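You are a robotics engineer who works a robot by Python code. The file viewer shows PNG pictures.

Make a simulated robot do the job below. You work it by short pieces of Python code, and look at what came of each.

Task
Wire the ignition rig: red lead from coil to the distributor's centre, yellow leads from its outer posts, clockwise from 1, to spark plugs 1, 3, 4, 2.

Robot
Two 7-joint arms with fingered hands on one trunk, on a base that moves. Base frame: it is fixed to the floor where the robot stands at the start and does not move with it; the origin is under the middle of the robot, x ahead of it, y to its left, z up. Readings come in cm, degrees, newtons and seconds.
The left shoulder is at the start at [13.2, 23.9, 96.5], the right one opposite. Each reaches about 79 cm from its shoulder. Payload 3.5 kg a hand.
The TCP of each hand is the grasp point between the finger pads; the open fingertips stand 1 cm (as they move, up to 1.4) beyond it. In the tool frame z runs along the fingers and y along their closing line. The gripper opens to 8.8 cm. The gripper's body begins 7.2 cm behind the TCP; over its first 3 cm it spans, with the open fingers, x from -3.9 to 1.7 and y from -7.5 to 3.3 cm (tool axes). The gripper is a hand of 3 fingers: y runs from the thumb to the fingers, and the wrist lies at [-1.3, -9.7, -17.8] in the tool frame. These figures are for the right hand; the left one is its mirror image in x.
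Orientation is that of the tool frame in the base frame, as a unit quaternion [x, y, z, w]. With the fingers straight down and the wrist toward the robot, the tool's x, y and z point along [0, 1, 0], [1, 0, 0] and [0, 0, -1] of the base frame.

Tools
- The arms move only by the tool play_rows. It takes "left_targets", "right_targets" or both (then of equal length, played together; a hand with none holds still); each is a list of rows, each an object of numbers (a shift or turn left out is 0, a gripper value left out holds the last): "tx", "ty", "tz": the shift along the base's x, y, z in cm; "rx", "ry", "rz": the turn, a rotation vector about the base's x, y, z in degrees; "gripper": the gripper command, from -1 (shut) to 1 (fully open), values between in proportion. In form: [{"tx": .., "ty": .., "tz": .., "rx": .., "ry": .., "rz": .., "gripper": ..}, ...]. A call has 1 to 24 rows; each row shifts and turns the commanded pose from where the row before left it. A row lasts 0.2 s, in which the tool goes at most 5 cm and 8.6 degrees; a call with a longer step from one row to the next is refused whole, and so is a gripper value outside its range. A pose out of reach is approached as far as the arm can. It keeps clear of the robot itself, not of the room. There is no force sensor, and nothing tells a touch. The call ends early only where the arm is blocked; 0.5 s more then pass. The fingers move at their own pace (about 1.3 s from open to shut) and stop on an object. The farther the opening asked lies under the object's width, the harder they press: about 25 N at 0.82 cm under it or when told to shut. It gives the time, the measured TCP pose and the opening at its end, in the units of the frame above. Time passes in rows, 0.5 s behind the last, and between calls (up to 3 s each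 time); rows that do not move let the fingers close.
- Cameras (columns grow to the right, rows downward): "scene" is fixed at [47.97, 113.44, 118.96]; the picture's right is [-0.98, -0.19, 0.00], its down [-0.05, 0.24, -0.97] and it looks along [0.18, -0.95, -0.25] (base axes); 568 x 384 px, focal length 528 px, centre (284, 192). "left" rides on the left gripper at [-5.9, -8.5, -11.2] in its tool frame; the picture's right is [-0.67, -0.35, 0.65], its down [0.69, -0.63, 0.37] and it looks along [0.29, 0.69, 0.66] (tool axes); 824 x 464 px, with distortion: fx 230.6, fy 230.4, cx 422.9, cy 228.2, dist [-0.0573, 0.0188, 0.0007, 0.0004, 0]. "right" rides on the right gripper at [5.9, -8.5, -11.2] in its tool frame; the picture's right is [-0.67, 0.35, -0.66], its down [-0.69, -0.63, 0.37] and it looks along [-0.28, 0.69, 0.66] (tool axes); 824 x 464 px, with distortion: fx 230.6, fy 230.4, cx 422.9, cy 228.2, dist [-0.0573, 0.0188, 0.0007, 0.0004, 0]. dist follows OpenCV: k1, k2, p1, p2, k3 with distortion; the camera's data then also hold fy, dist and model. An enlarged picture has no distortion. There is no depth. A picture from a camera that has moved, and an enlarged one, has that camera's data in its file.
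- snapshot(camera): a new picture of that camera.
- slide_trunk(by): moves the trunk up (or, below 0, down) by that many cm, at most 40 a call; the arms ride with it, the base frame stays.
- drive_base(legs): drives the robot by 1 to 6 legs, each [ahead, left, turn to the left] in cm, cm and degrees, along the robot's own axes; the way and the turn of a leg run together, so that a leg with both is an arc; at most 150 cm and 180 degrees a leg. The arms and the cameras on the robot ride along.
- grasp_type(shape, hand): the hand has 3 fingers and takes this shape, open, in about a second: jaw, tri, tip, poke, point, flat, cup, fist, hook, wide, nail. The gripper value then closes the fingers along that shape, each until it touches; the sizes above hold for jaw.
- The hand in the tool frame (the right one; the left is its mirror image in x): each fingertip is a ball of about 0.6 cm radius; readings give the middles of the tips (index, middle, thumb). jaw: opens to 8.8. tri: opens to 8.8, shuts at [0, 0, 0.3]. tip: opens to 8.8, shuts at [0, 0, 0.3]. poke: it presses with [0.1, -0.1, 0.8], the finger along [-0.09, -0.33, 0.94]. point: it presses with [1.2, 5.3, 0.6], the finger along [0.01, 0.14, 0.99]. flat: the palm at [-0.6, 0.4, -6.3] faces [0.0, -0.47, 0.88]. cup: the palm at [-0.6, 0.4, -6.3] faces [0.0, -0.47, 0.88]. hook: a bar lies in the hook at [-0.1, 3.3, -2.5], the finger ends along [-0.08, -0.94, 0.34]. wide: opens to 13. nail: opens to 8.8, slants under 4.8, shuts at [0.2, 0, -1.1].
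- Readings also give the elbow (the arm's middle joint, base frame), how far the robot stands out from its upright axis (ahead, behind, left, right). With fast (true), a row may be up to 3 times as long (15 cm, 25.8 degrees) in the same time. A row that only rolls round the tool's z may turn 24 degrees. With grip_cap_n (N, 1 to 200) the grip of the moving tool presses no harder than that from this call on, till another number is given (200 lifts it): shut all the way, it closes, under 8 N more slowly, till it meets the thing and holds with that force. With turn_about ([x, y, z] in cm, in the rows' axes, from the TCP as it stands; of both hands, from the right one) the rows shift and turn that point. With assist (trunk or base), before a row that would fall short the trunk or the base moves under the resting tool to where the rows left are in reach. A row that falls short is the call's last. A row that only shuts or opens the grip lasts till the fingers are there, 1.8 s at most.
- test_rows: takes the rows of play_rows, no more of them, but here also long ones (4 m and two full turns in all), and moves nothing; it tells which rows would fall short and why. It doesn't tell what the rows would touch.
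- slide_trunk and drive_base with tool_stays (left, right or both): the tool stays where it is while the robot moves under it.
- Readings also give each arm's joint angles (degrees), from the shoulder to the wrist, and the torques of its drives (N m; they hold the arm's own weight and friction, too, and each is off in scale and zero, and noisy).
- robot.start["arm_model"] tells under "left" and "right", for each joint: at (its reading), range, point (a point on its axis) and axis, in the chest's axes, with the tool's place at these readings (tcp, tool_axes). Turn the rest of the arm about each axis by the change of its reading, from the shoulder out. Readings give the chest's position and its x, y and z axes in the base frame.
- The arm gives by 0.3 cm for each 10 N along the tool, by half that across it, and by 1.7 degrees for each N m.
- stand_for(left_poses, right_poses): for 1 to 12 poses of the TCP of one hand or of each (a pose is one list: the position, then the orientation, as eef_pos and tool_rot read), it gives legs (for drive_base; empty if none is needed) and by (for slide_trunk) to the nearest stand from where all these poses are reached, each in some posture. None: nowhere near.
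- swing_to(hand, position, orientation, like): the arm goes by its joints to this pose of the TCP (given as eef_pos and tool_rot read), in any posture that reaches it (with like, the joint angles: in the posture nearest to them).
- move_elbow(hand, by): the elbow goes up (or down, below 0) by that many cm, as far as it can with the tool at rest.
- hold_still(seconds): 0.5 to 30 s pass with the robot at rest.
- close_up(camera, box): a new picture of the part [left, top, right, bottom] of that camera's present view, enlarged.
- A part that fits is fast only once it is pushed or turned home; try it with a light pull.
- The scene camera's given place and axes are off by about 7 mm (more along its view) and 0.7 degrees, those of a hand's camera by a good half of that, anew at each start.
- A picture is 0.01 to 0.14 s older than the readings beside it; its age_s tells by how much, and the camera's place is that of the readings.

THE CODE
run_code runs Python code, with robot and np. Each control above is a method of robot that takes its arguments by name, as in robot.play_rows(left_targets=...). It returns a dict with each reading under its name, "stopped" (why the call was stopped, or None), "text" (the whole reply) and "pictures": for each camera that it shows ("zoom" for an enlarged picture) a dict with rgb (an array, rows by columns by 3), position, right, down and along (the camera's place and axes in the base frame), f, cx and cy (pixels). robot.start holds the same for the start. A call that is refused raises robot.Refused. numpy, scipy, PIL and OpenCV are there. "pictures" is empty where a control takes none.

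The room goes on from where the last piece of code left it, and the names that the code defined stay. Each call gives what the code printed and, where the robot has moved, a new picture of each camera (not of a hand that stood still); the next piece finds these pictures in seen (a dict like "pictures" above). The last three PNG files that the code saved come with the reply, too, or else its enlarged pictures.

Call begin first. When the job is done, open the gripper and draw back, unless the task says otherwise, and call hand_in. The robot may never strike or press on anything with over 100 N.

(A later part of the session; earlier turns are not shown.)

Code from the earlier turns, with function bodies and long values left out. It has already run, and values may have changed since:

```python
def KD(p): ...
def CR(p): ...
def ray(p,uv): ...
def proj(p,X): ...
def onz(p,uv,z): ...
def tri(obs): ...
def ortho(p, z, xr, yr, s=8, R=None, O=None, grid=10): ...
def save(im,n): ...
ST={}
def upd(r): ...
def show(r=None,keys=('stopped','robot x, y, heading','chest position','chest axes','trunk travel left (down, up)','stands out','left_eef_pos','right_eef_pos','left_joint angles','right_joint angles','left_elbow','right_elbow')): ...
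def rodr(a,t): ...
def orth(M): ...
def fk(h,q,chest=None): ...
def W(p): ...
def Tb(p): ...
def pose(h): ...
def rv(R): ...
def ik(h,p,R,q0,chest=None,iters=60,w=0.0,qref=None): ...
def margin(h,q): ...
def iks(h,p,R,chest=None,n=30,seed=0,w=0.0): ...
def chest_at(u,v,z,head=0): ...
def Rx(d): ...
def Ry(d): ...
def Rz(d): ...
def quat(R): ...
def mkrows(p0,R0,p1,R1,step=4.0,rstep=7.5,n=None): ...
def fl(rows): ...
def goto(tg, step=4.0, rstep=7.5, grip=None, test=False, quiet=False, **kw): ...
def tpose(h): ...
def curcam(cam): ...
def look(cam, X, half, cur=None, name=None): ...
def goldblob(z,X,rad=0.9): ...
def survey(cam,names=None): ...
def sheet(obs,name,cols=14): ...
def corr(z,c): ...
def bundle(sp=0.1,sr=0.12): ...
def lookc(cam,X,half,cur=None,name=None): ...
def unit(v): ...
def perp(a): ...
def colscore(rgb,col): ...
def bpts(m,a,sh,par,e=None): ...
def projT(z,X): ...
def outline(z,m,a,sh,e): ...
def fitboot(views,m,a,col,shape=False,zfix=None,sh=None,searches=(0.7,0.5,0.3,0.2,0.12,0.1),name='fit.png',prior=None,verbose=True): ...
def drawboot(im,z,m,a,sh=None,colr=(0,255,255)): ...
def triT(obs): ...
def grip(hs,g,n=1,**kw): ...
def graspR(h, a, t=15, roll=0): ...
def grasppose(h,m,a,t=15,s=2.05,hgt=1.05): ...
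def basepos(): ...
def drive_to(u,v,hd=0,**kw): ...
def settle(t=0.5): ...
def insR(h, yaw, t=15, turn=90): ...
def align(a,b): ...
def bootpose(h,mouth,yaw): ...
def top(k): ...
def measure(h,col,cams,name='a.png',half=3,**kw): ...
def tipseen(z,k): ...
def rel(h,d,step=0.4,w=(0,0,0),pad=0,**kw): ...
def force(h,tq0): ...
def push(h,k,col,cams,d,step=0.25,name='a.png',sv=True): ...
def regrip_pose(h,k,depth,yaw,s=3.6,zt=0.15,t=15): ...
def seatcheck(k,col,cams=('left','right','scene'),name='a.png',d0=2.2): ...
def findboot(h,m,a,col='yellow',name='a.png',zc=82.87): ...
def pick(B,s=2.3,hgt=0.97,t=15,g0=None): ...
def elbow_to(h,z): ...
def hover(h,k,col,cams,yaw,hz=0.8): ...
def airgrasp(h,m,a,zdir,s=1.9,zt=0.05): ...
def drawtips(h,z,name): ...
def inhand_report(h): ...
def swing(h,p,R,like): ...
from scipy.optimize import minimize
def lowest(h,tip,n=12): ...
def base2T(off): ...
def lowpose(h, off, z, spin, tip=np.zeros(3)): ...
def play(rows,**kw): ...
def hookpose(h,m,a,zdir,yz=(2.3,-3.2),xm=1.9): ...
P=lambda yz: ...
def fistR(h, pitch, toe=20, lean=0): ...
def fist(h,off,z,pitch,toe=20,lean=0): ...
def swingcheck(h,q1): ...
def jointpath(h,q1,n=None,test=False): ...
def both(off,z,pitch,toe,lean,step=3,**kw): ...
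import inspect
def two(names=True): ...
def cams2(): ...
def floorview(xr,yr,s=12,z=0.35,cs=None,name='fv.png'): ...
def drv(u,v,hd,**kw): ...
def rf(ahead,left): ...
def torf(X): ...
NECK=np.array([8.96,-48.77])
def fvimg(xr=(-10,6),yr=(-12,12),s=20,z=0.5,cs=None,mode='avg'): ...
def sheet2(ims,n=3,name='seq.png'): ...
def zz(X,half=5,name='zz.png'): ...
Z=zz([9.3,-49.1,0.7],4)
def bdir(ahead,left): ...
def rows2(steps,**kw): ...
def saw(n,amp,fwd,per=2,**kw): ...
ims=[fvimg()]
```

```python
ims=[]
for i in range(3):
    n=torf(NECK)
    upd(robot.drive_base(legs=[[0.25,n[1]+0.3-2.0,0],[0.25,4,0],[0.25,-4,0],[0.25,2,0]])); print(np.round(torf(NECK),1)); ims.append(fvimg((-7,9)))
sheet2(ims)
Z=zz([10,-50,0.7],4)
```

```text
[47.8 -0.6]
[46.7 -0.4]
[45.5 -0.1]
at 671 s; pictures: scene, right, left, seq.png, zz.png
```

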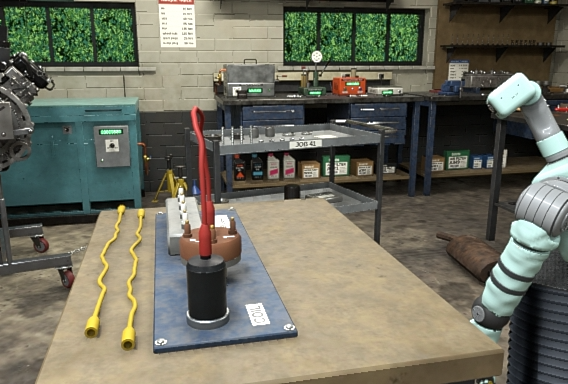

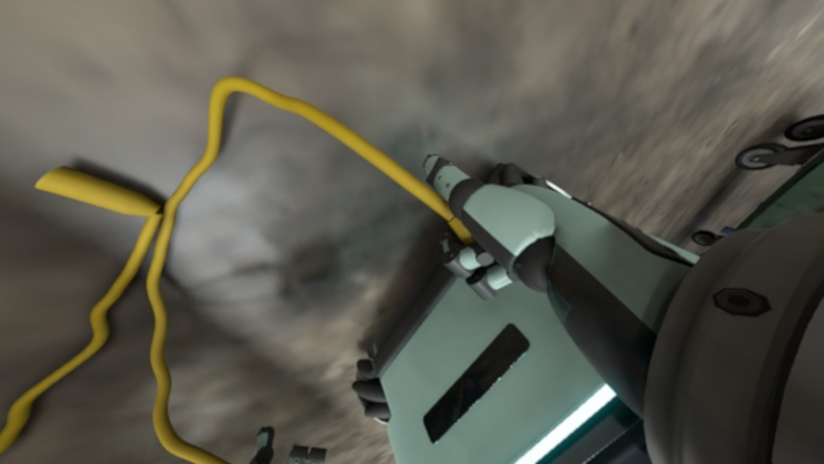

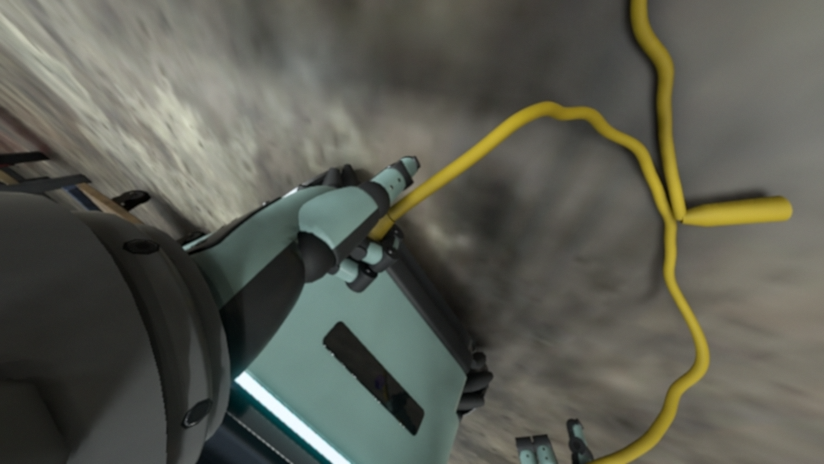

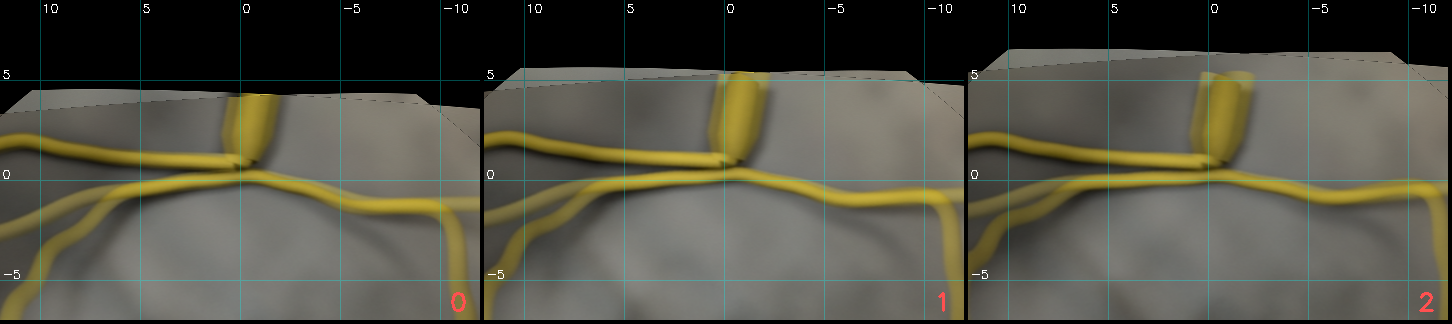

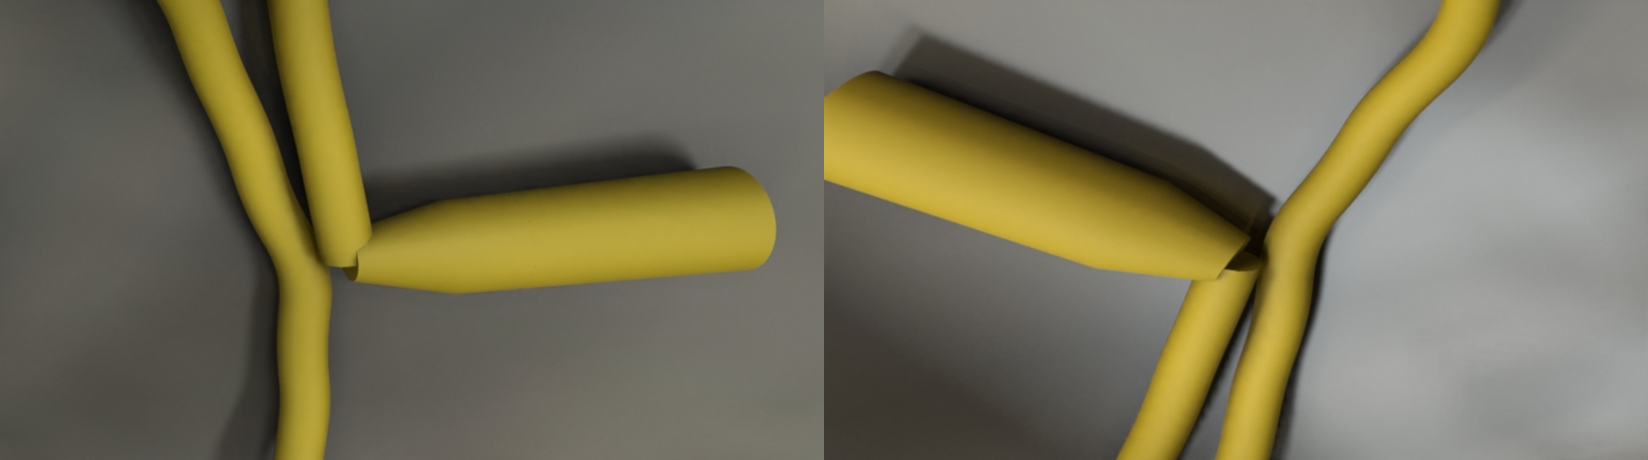

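```python
ims=[]
for leg in [[0.5,-4.5,0],[0.7,9,0],[0.7,-9,0],[0.7,9,0],[0.7,-9,0],[0.7,9,0]]:
    upd(robot.drive_base(legs=[leg])); print(np.round(torf(NECK),1)); ims.append(fvimg((-7,9)))
sheet2(ims)
```

```text
[45.5  4.8]
[44.3 -4.1]
[43.9  4.9]
[42.8 -4.3]
[42.2  5.1]
[41.6 -3.8]
at 678 s; pictures: scene, right, left, seq.png
```

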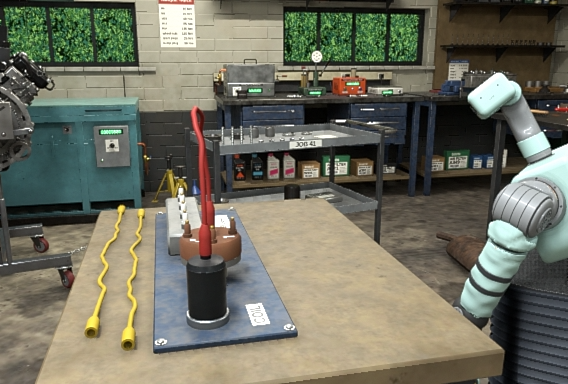

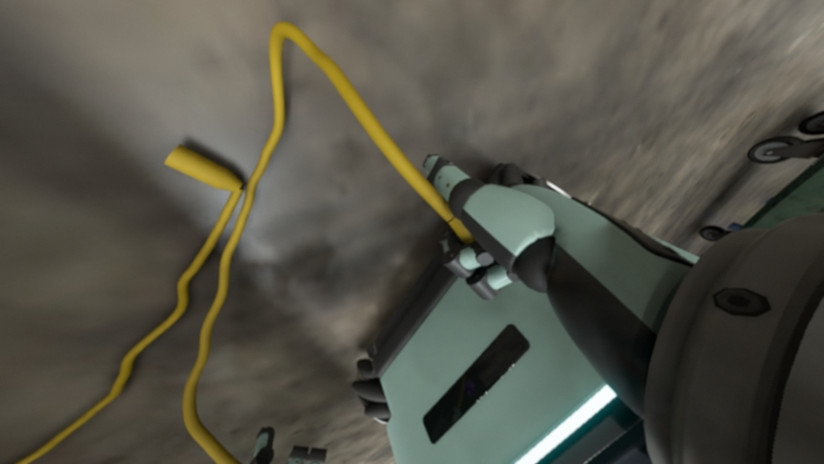

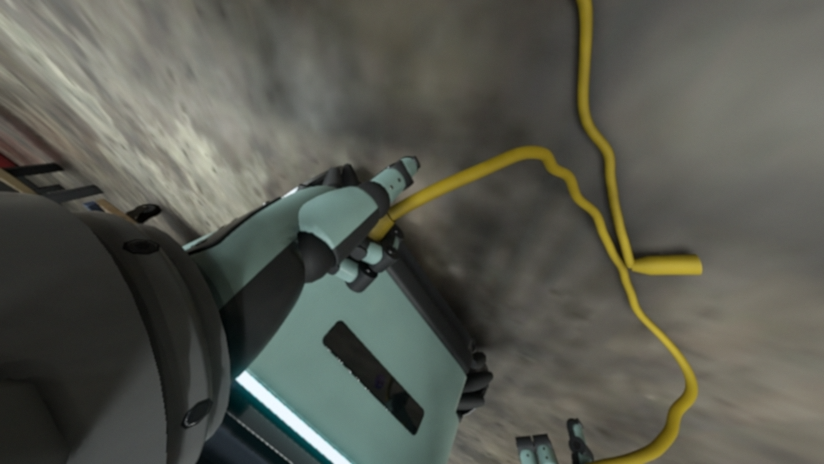

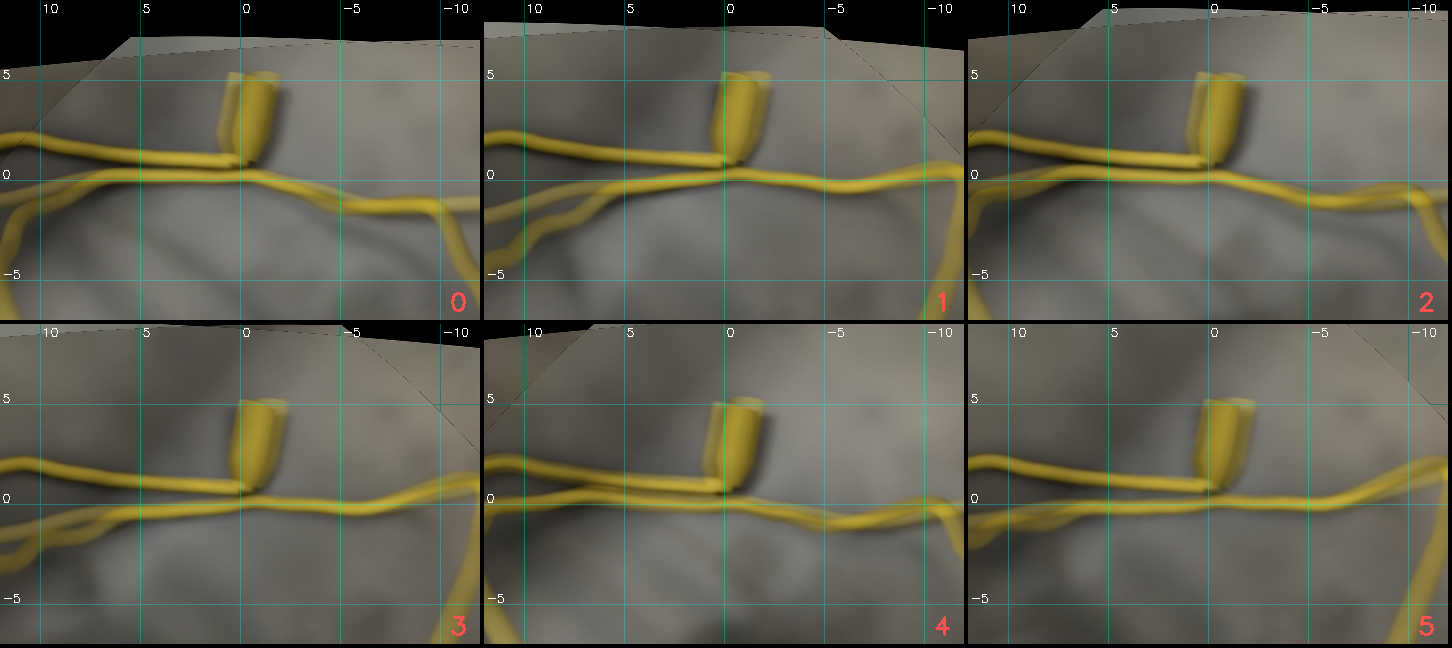

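```python
ims=[]
for leg in [[0,-9,0],[0,-3,0],[0,-3,0],[0,-3,0],[0,-3,0],[0,-3,0]]:
    upd(robot.drive_base(legs=[leg])); print(np.round(torf(NECK),1)); ims.append(fvimg((-7,9),(-16,8)))
sheet2(ims)
```

```text
[41.9  5. ]
[41.9  8.3]
[41.6 11.2]
[41.5 14.3]
[41.8 16.6]
[41.9 20.1]
at 683 s; pictures: scene, right, left, seq.png
```

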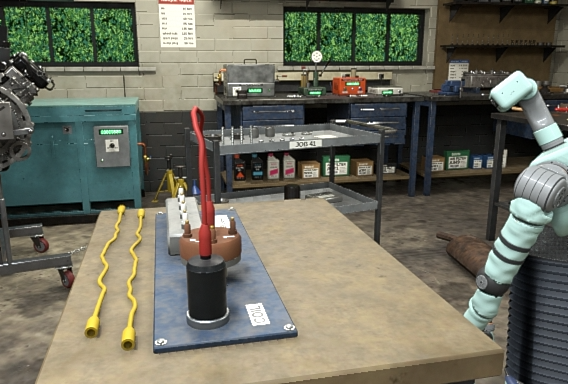

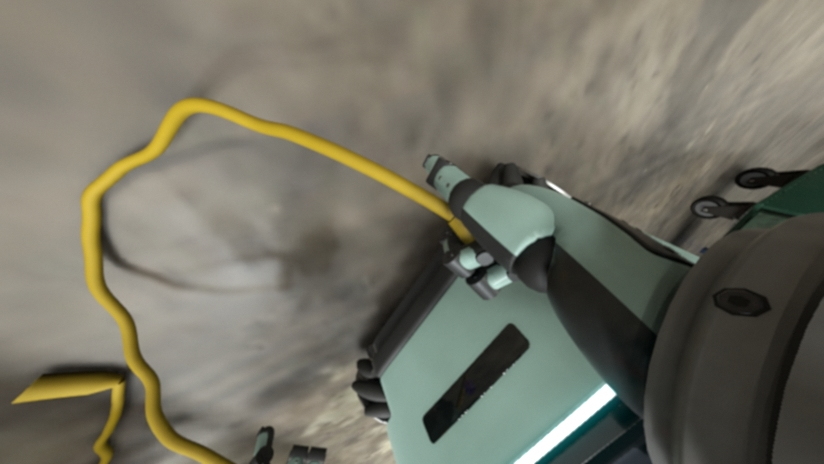

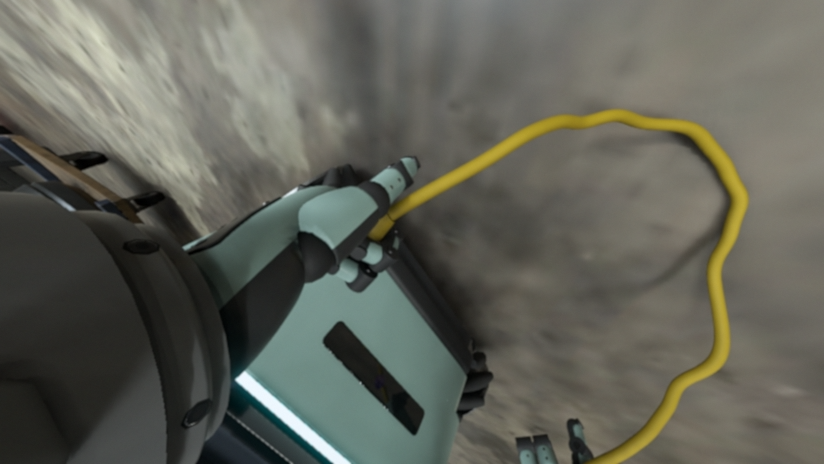

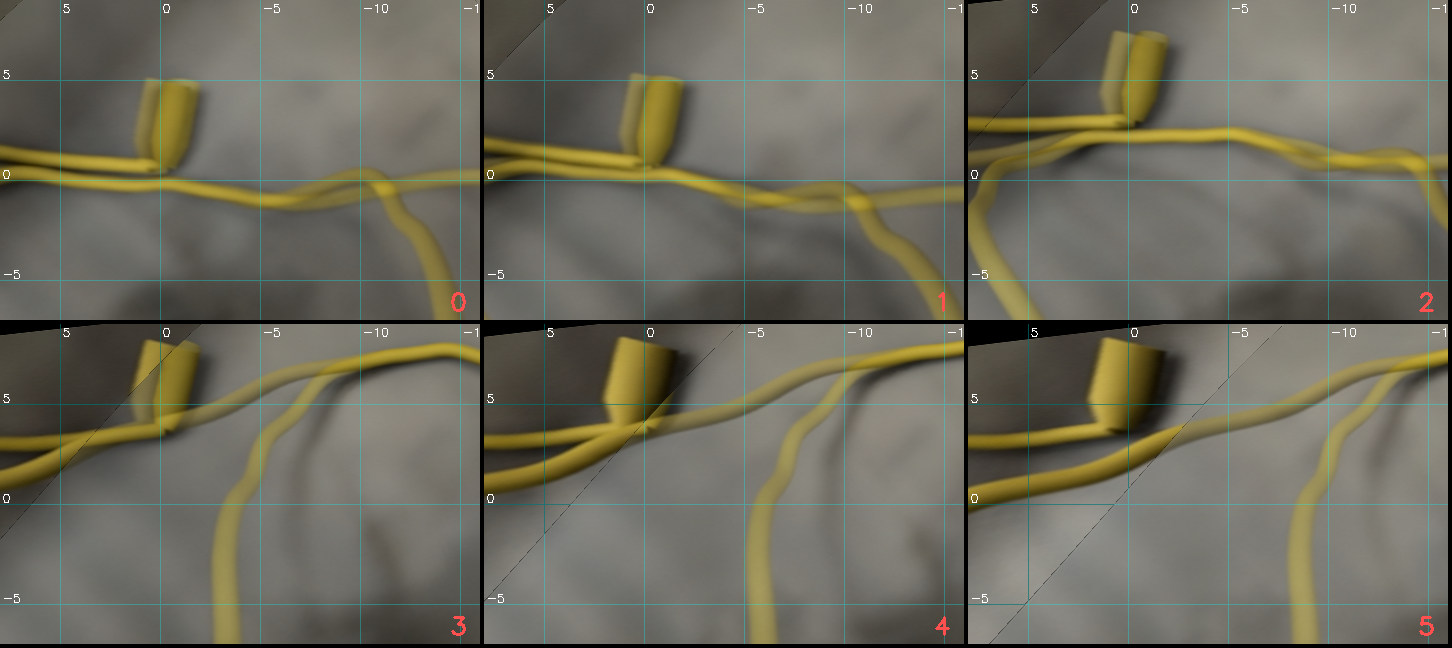

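```python
r=both([32,13],17,108,20,8,quiet=True); r=both([35,14],20,98,15,6,quiet=True)
NECK=np.array([11.6,-51.1]); hd=-10; d=np.array([np.cos(np.radians(hd)),np.sin(np.radians(hd))]); l=np.array([-d[1],d[0]])
p=NECK-d*42.5-l*1.5
drv(p[0],p[1],hd); settle(0.8)
FR={'hd':hd,'o':np.array([NECK[0],NECK[1],0])}
print(torf(NECK))
save(fvimg((-12,16),(-15,20),s=20,z=0.6),'fv.png')
```

```text
base [-30.3 -45.1  -9.1] None
[42.28  0.65]
at 688 s; pictures: scene, right, left, fv.png
```

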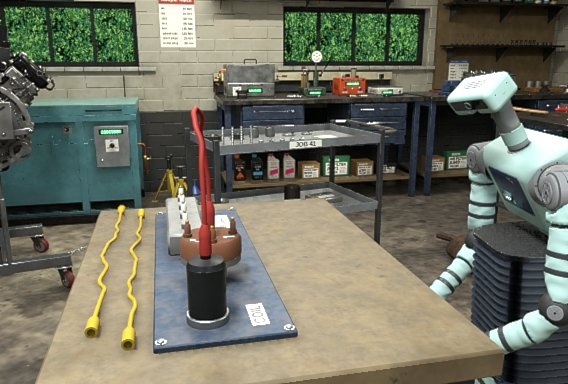

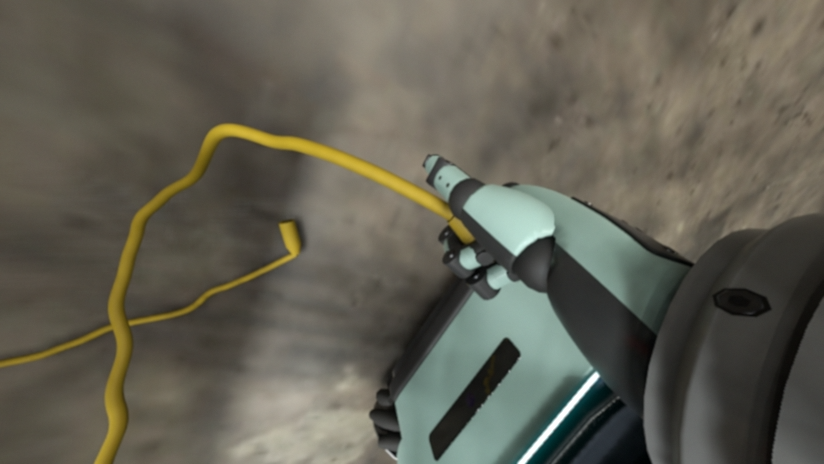

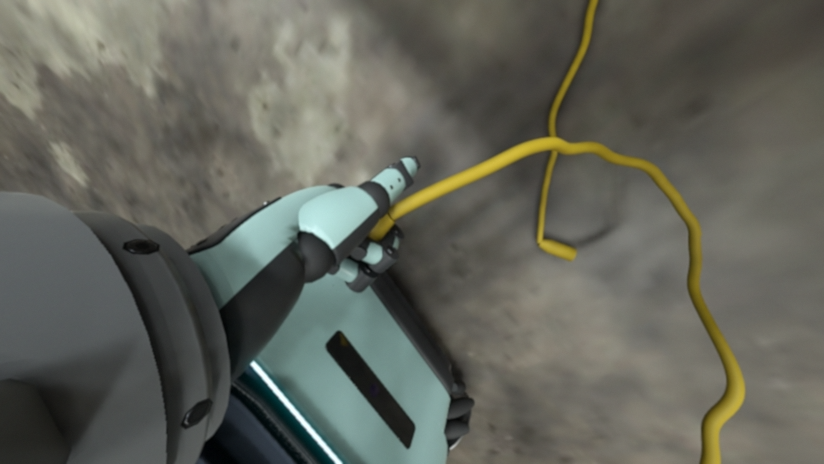

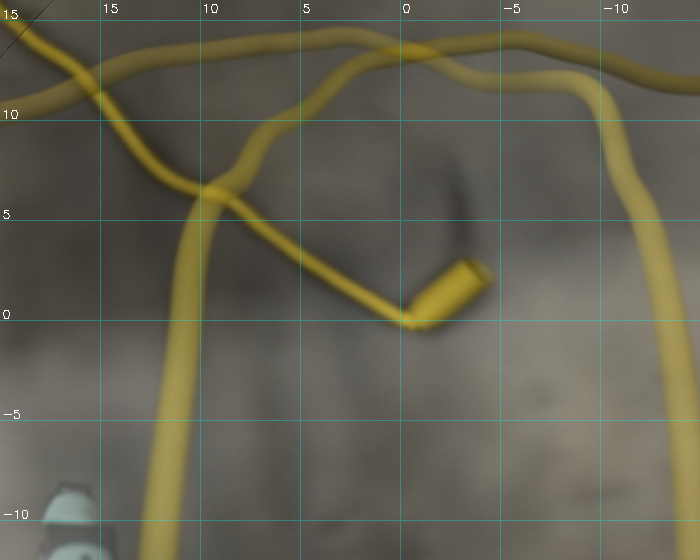

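```python
upd(robot.drive_base(legs=[[0,-1.8,0]]))
r=both([33,13],16.5,108,20,8,quiet=True); r=both([32,13],15.0,113,20,8,quiet=True); settle(0.5)
def tri_boot(cs=None):
    pass
ims=[fvimg((-5,11),(-12,12),z=0.6)]
for i in range(2):
    upd(robot.drive_base(legs=[[-1.3,0,0]])); print(np.round(torf(NECK),1)); ims.append(fvimg((-5,11),(-12,12),z=0.6))
sheet2(ims)
def frp(x,y,z=0.7):
    h=np.radians(FR['hd']); return FR['o']+np.array([np.cos(h)*x-np.sin(h)*y,np.sin(h)*x+np.cos(h)*y,z])
Z=zz(frp(2,-0.5),5)
```

```text
!! ['left hand out of reach, approached as far as the arm can: row 1 (row 1: the arm is stretched; short by 0.4 cm and 1.0 degrees)']
STOPPED short
[43.6  2.5]
[44.8  2.6]
at 694 s; pictures: scene, right, left, seq.png, zz.png
```

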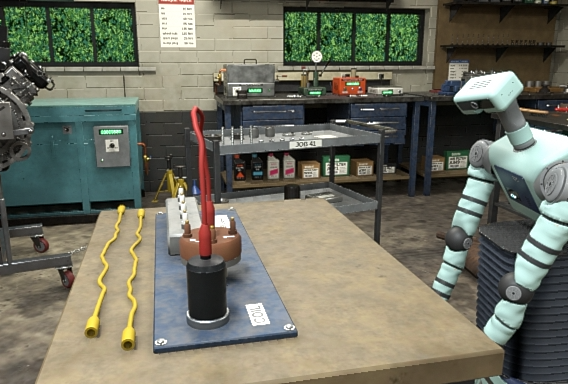

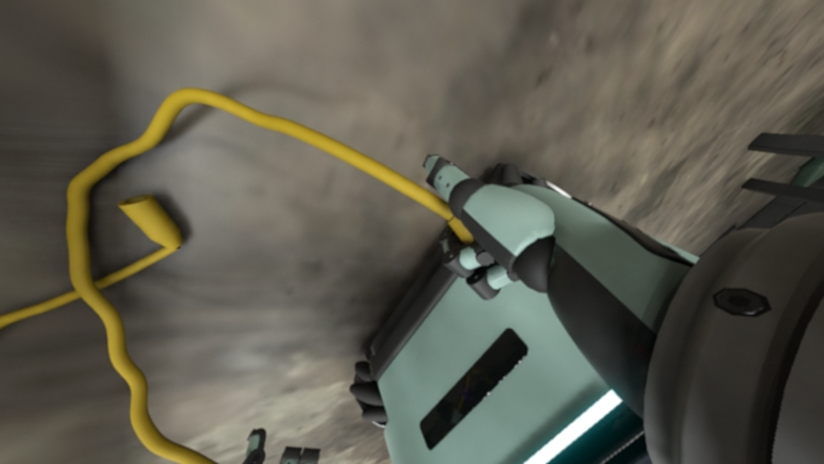

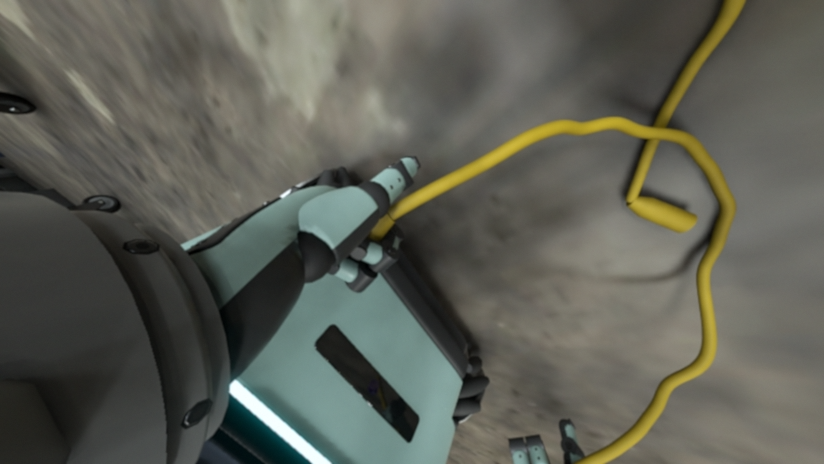

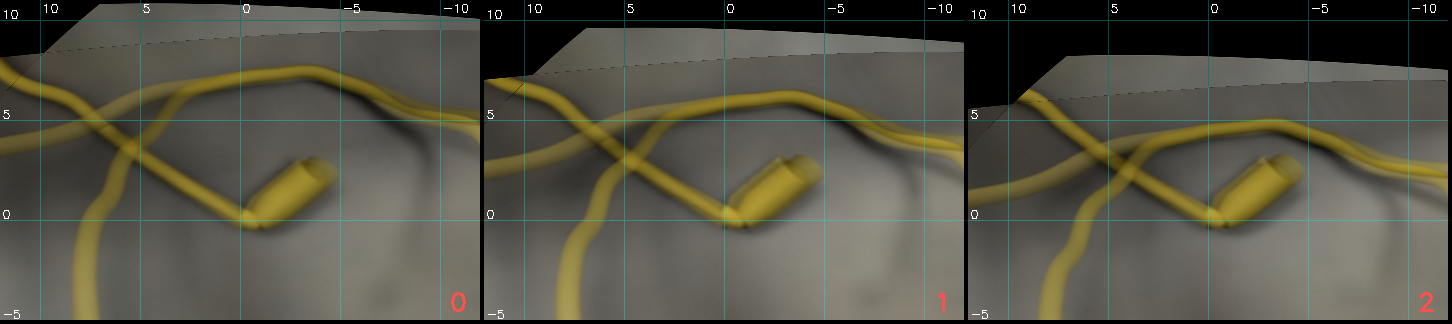

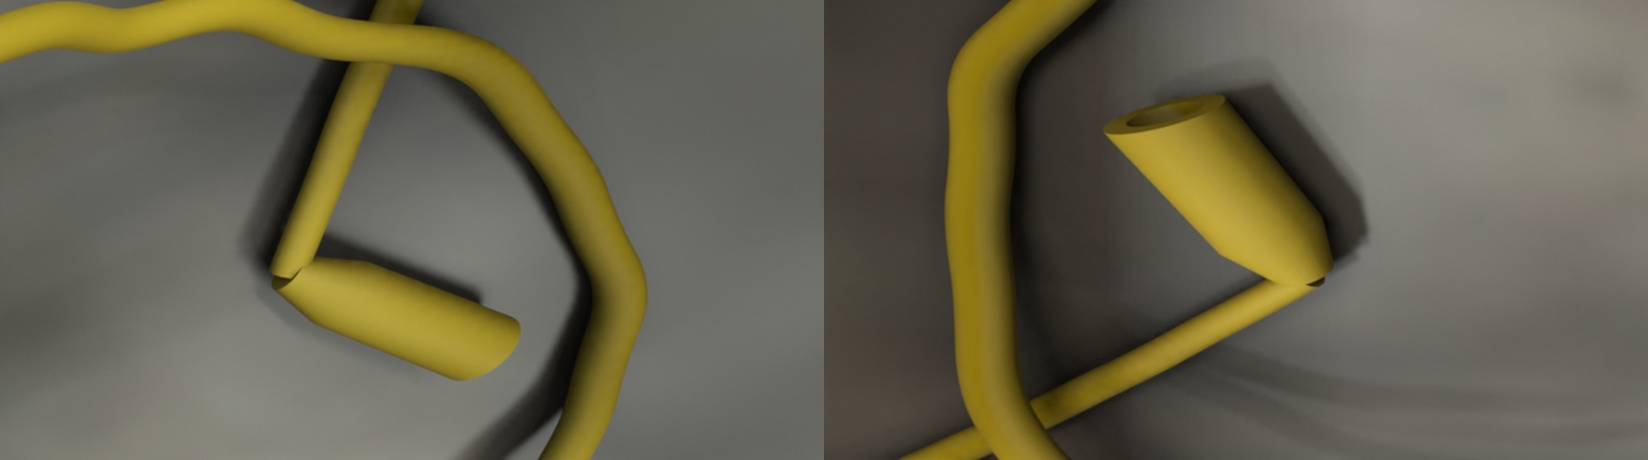

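```python
nk=triT([(Z[0],(284,279)),(Z[1],(492,277))]); mo=triT([(Z[0],(488,349)),(Z[1],(341,114))]); print(nk,mo)
cb=Tb(onz(Z[0],(362,90),0.65)); print(cb, np.degrees(np.arctan2(*(cb-nk[0])[1::-1])), np.degrees(np.arctan2(*(mo[0]-nk[0])[1::-1])))
NECK=nk[0][:2].copy(); cd=unit((cb-nk[0])[:2])
r=both([32,13],17,108,20,8,quiet=True); r=both([35,14],20,98,15,6,quiet=True)
def stand(P,hd,ap=(49.6,-0.6)):
    d=np.array([np.cos(np.radians(hd)),np.sin(np.radians(hd))]); l=np.array([-d[1],d[0]]); p=np.array(P[:2])-d*ap[0]-l*ap[1]
    r=drv(p[0],p[1],hd)
    e=torf(P)-np.array(ap)
    if np.abs(e).max()>0.4:
        upd(robot.drive_base(legs=[[float(e[0]),float(e[1]),0]]))
    print('target in robot frame',np.round(torf(P),1))
stand(NECK+cd*3.2,35)
FR={'hd':35,'o':np.array([NECK[0],NECK[1],0])}
settle(0.6)
r=both([33,13],16.5,108,20,8,quiet=True); r=both([32,13],15.2,113,20,8,quiet=True); settle(0.5)
save(fvimg((-6,8),(-12,12),s=25,z=0.7),'fv.png')
Z=zz(frp(0.5,-1.5),5)
```

```text
(array([ 11.2 , -51.61,   1.13]), array([0.1, 0.1])) (array([ 13.46, -55.26,   1.05]), array([0.13, 0.13]))
[ 14.16 -48.41   0.65] 47.311622933656515 -58.26745719552424
base [-27.5 -77.1  34.9] None
target in robot frame [49.5 -0.5]
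at 701 s; pictures: scene, right, left, fv.png, zz.png
```

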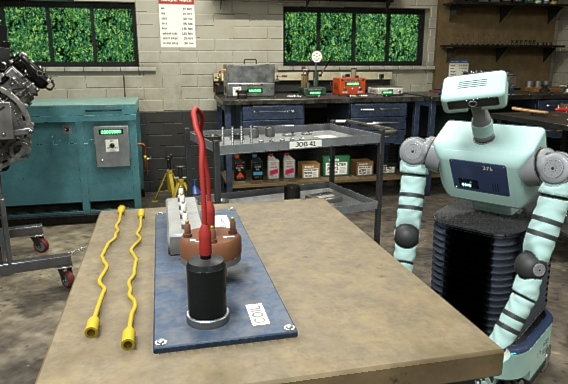

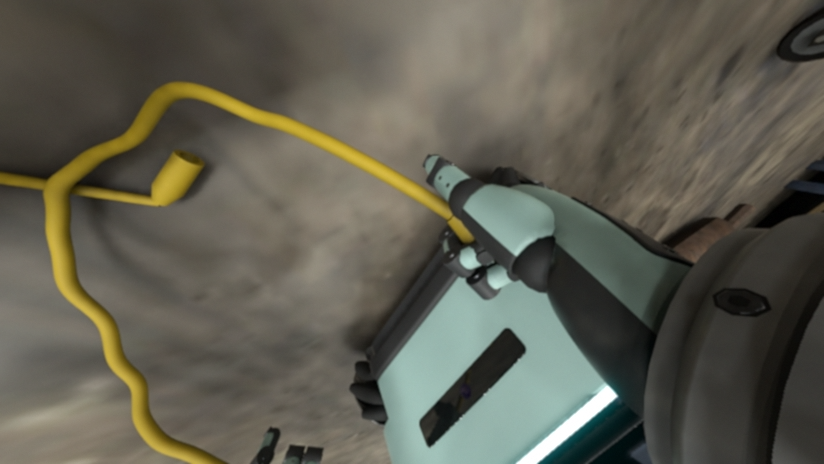

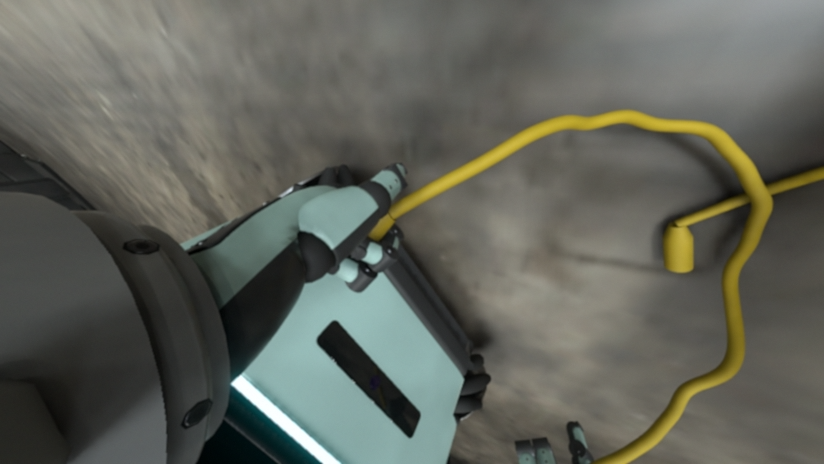

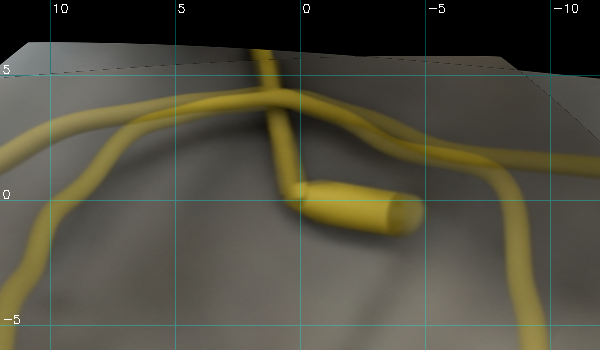

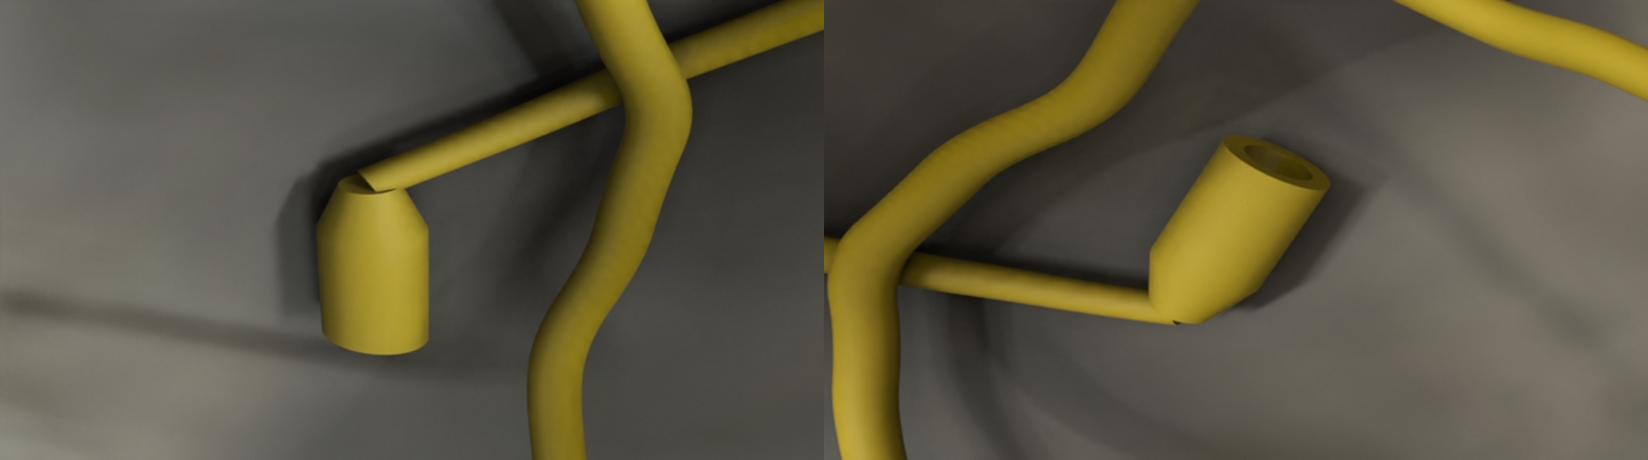

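```python
def bootfit(m,a,half=5,name='fit.png'):
    c=np.array(m)-np.array(a)*2.0
    Z=[lookc(k,c,half) for k in ['left','right']]
    res=fitboot(Z,np.array(m,float),unit(np.array(a,float)),'y',name=name)
    return res,Z
nk=triT([(Z[0],(372,183)),(Z[1],(361,312))]); mo=triT([(Z[0],(375,335)),(Z[1],(453,163))]); print(nk,mo)
BM,BA=mo[0],unit(mo[0]-nk[0])
(BM,BA),_=bootfit(BM,BA)
ims=[]
for i in range(2):
    r=robot.drive_base(legs=[[2.2,0,0]]); upd(r); print(np.round(torf(NECK),1)); settle(0.5)
    (BM,BA),Z=bootfit(BM,BA)
    ims.append(fvimg((-6,8),(-12,12),s=25,z=0.7))
sheet2(ims,2)
print([l for l in r['text'].split('\n') if 'fingertips' in l])
Z=zz(frp(0.5,-1.5),5)
```

```text
(array([ 11.12, -51.4 ,   1.02]), array([0.05, 0.05])) (array([ 12.94, -55.22,   1.12]), array([0.02, 0.02]))
mouth [ 12.92 -55.2    1.03] axis [0.423, -0.906, 0.005] n [80, 80] med 0.011 sd [0.004, 0.004, 0.014, 0.002, 0.008] 
[44.2 -1.7]
mouth [ 12.74 -55.31   0.95] axis [0.424, -0.906, -0.009] n [5, 81] med 0.004 sd [0.005, 0.008, 0.027, 0.002, 0.012] 
[42.1 -1.9]
mouth [ 12.88 -55.21   1.08] axis [0.426, -0.904, 0.024] n [7, 81] med 0.009 sd [0.006, 0.007, 0.024, 0.003, 0.013] 
['left_fingertips: [[-0.59, -0.51, -5.29], [0.9, -0.47, -5.7], [-3.34, 4.41, -3.71]]', 'right_fingertips: [[0.61, -0.56, -5.3], [-0.98, -0.54, -5.72], [4.05, 4.07, -3.5]]']
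at 704 s; pictures: scene, right, left, fit.png, seq.png, zz.png
```

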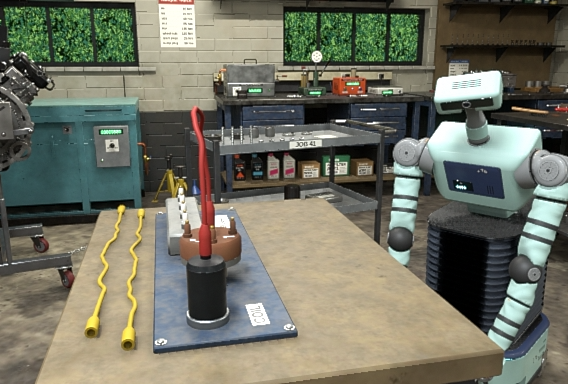

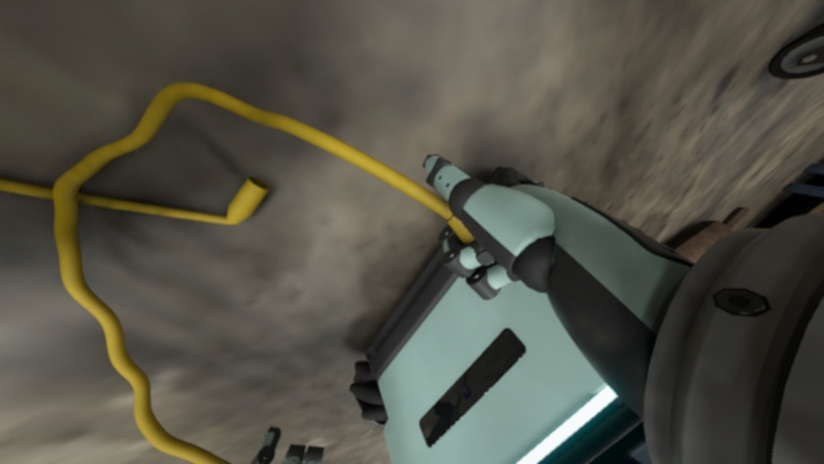

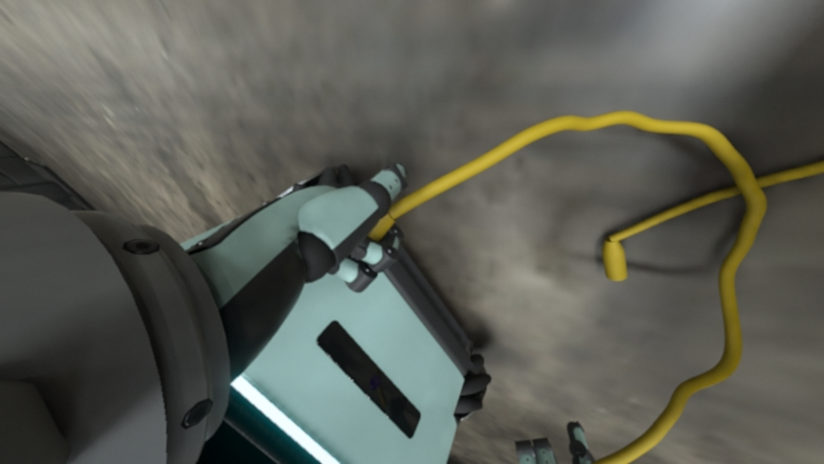

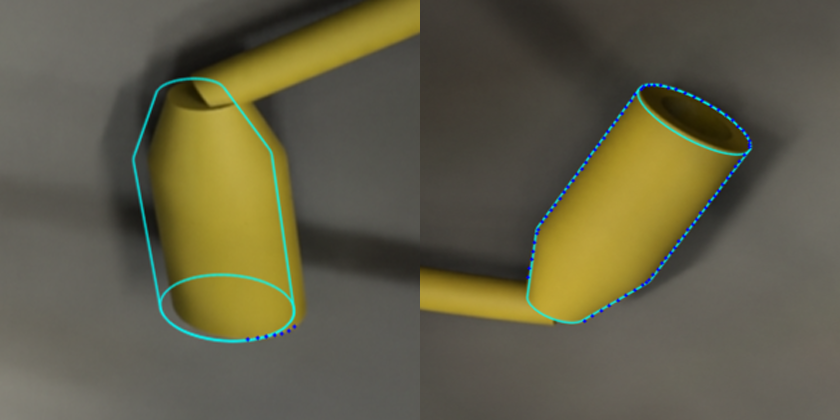

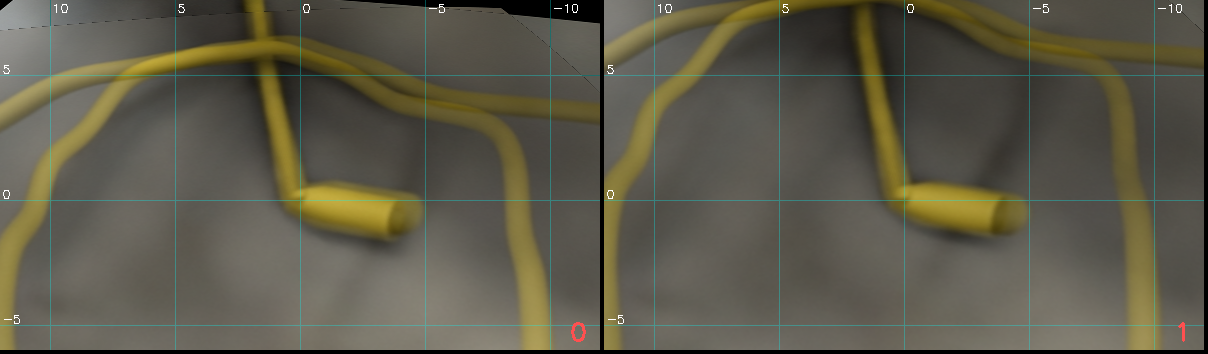

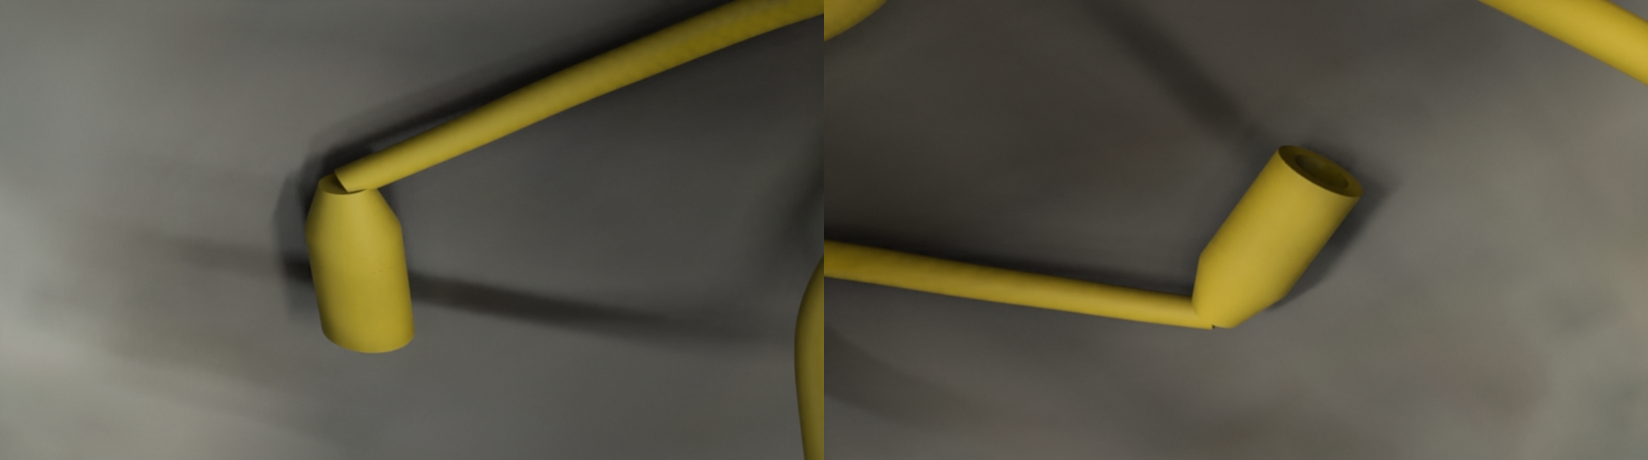

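```python
def toR(p,R):
    u0,v0,h0=basepos(); M=Rz(-h0); return M@(np.array(p)-[u0,v0,0]), M@R
def fromR(p,R):
    u0,v0,h0=basepos(); M=Rz(h0); return M@np.array(p)+[u0,v0,0], M@R
EX=np.array([2.7,1.5,-5.0])
for h in ['left','right']:
    p,R=toR(*tpose(h)); sx=1 if h=='right' else -1
    e=R[:,0]*sx; print(h,'exit',np.round(p+R@(EX*[sx,1,1]),1),'dir',np.round(e,2),'az',np.degrees(np.arctan2(e[1],e[0])).round(1),'el',np.degrees(np.arcsin(e[2])).round(1),'wrist',np.round(p+R@np.array([-1.3*sx,-9.7,-17.8]),1))
    print(np.round(R,2))
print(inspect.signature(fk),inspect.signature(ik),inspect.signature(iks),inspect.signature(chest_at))
am=robot.start['arm_model']['right']
print(type(am), am if not isinstance(am,dict) else {k:(v if k!='joints' else [ (j['at'],j['range'],j['point']) for j in v]) for k,v in am.items()})
print(ST.keys())
def rod(pe,de,Lg=13.,L=53.5,n=14,zf=0.35):
    # half loop (right side), symmetric about y=0; returns nodes, floor force (in units of w*cm, whole loop)
    ds=L/2/n
    def nodes(x):
        az,el=x[:n],x[n:]; T=np.c_[np.cos(el)*np.cos(az),np.cos(el)*np.sin(az),np.sin(el)]
        return T,pe+np.cumsum(T*ds,0)
    def E(x):
        T,P=nodes(x); Ta=np.vstack([de,T,[0,1,0]]); ang=np.arccos(np.clip((Ta[1:]*Ta[:-1]).sum(1),-1,1-1e-12))
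        wl=np.ones(n+1); wl[0]=wl[-1]=2
        zz_=(np.r_[pe[2],P[:-1,2]]+P[:,2])/2
        return 0.5*Lg**3*(wl*ang**2).sum()/ds+ds*zz_.sum()+0.5*200*P[-1,1]**2+0.5*100*(np.minimum(P[:,2]-zf,0)**2).sum()
    a0=np.arctan2(de[1],de[0]); x0=np.r_[np.linspace(a0,np.pi/2,n)*np.linspace(0.3,1,n),np.linspace(-0.6,-0.2,n)]
    s=minimize(E,x0,method='BFGS'); T,P=nodes(s.x)
    return P,2*100*np.maximum(zf-P[:,2],0).sum()
p,R=toR(*tpose('right')); pe=p+R@EX; de=R[:,0]
for Lg in [11,13,15,17]:
    P,F=rod(pe,de,Lg); print(Lg,np.round(P[-1],1),round(F,1))
```

```text
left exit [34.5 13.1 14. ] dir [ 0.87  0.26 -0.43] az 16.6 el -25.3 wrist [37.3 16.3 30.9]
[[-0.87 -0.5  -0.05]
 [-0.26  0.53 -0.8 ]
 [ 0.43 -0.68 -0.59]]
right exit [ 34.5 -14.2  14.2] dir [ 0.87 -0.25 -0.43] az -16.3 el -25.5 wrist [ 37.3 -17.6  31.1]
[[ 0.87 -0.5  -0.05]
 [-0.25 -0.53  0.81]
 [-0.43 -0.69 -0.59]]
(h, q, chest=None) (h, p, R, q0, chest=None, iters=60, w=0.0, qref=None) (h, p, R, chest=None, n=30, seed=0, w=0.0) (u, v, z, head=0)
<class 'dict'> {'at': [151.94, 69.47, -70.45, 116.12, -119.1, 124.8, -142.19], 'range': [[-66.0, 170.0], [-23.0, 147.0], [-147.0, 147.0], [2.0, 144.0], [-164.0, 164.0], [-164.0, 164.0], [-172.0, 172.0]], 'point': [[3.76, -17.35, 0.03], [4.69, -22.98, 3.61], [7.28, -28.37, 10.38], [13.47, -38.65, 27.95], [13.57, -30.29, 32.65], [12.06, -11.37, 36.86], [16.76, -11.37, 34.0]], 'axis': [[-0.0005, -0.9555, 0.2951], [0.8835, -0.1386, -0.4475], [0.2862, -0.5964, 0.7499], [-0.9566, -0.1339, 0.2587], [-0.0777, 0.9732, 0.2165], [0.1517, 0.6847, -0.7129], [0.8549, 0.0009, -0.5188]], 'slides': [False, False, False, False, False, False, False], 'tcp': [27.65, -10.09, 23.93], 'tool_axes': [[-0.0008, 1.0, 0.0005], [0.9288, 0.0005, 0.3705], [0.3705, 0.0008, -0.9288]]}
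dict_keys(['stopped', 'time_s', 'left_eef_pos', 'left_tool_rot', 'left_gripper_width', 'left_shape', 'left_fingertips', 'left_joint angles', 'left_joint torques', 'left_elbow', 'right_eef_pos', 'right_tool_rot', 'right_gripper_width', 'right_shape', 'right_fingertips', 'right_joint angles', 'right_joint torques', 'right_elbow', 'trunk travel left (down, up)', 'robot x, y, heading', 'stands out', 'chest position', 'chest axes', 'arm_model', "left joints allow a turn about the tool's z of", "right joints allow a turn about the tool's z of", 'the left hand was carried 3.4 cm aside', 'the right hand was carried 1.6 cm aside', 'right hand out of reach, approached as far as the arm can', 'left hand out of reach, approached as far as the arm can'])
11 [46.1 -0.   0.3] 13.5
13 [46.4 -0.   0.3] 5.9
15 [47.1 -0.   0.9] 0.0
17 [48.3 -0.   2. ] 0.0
at 704 s; pictures: none, as the robot has not moved
```

```python
def exitof(off,z,pitch,toe,lean):
    p,R=toR(*fist('right',off,z,pitch,toe,lean)); return p+R@EX,R[:,0]
for L_ in [56,59,62]:
    for Lg in [13,15,17]:
        o=[]
        for a in [([32,13],14.5,100,20,8),([32,13],14.8,112,20,8),([35,14],20,98,15,6)]:
            P,F=rod(*exitof(*a),Lg,L_); o+=[np.round(P[-1,[0,2]],1),round(F,1)]
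        print(L_,Lg,o)
def poseE(h,pe,az,el,roll):
    # robot-frame pose for exit point pe (right-hand values), outward azimuth az, elevation el, roll (wrist outward +)
    a,e=np.radians(az),np.radians(el); x=np.array([np.cos(e)*np.cos(a),-np.cos(e)*np.sin(a),np.sin(e)])
    n=unit(np.array([0,0,1.])-x*x[2]); s=np.cross(x,n)  # s: outward (right) for x ahead
    wdir=n*np.cos(np.radians(roll))+s*np.sin(np.radians(roll))
    wt=unit(np.array([0,-9.7-1.5,-17.8+5.0])); t2=np.cross([1,0,0],wt)
    R=np.c_[x,wdir,np.cross(x,wdir)]@np.c_[[1,0,0],wt,t2].T
    p=np.array(pe)-R@EX
    if h=='left':
        M=np.diag([1,-1,1.]); p=M@p; R=M@R@np.diag([-1,1,1.])
    return p,R
p,R=poseE('right',[34.5,-14.2,14.2],16.3,-25.5,5); print(np.round(p,1),np.round(R,2)); print(toR(*tpose('right'))[0])
cp=np.array(ST['chest position']); print('chest',toR(Tb(cp),np.eye(3))[0])
q=np.array(ST['right_joint angles']); out=fk('right',q); print(len(out),[np.round(toR(Tb(x),np.eye(3))[0],1) for x in out[2]])
```

```text
56 13 [array([47.1,  0.3]), np.float64(10.4), array([47.8,  0.3]), np.float64(14.0), array([46.5,  4.9]), np.float64(0.0)]
56 15 [array([47. ,  0.3]), np.float64(5.2), array([47.7,  0.3]), np.float64(11.6), array([48.4,  6.1]), np.float64(0.0)]
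56 17 [array([47.5,  0.6]), np.float64(0.0), array([47.8,  0.3]), np.float64(8.3), array([50.3,  7.3]), np.float64(0.0)]
59 13 [array([49.3,  0.3]), np.float64(14.0), array([49.8,  0.3]), np.float64(16.6), array([46.8,  3.4]), np.float64(0.0)]
59 15 [array([49.2,  0.3]), np.float64(10.4), array([49.8,  0.3]), np.float64(15.1), array([48.7,  4.5]), np.float64(0.0)]
59 17 [array([49.2,  0.3]), np.float64(5.5), array([49.8,  0.3]), np.float64(12.9), array([50.7,  5.8]), np.float64(0.0)]
62 13 [array([51.4,  0.3]), np.float64(16.7), array([51.7,  0.3]), np.float64(18.7), array([46.9,  1.8]), np.float64(0.0)]
62 15 [array([51.2,  0.3]), np.float64(14.1), array([51.6,  0.3]), np.float64(17.8), array([49.,  3.]), np.float64(0.0)]
62 17 [array([51.2,  0.3]), np.float64(10.4), array([51.7,  0.3]), np.float64(16.3), array([51. ,  4.3]), np.float64(0.0)]
[32.5 -8.8 13.2] [[ 0.87 -0.49 -0.08]
 [-0.25 -0.58  0.78]
 [-0.43 -0.65 -0.62]]
[32.64 -8.63 13.46]
chest [12.92 -0.38 88.51]
4 [array([ 16.2, -17.7,  86.6]), array([ 17.6, -24.3,  86.4]), array([ 19.5, -23.9,  77.5]), array([ 26.4, -21.5,  57.5]), array([ 28.4, -21.1,  48.2]), array([ 37.4, -17.6,  31.3]), array([ 35.5, -15.8,  26.4])]
at 704 s; pictures: none, as the robot has not moved
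```

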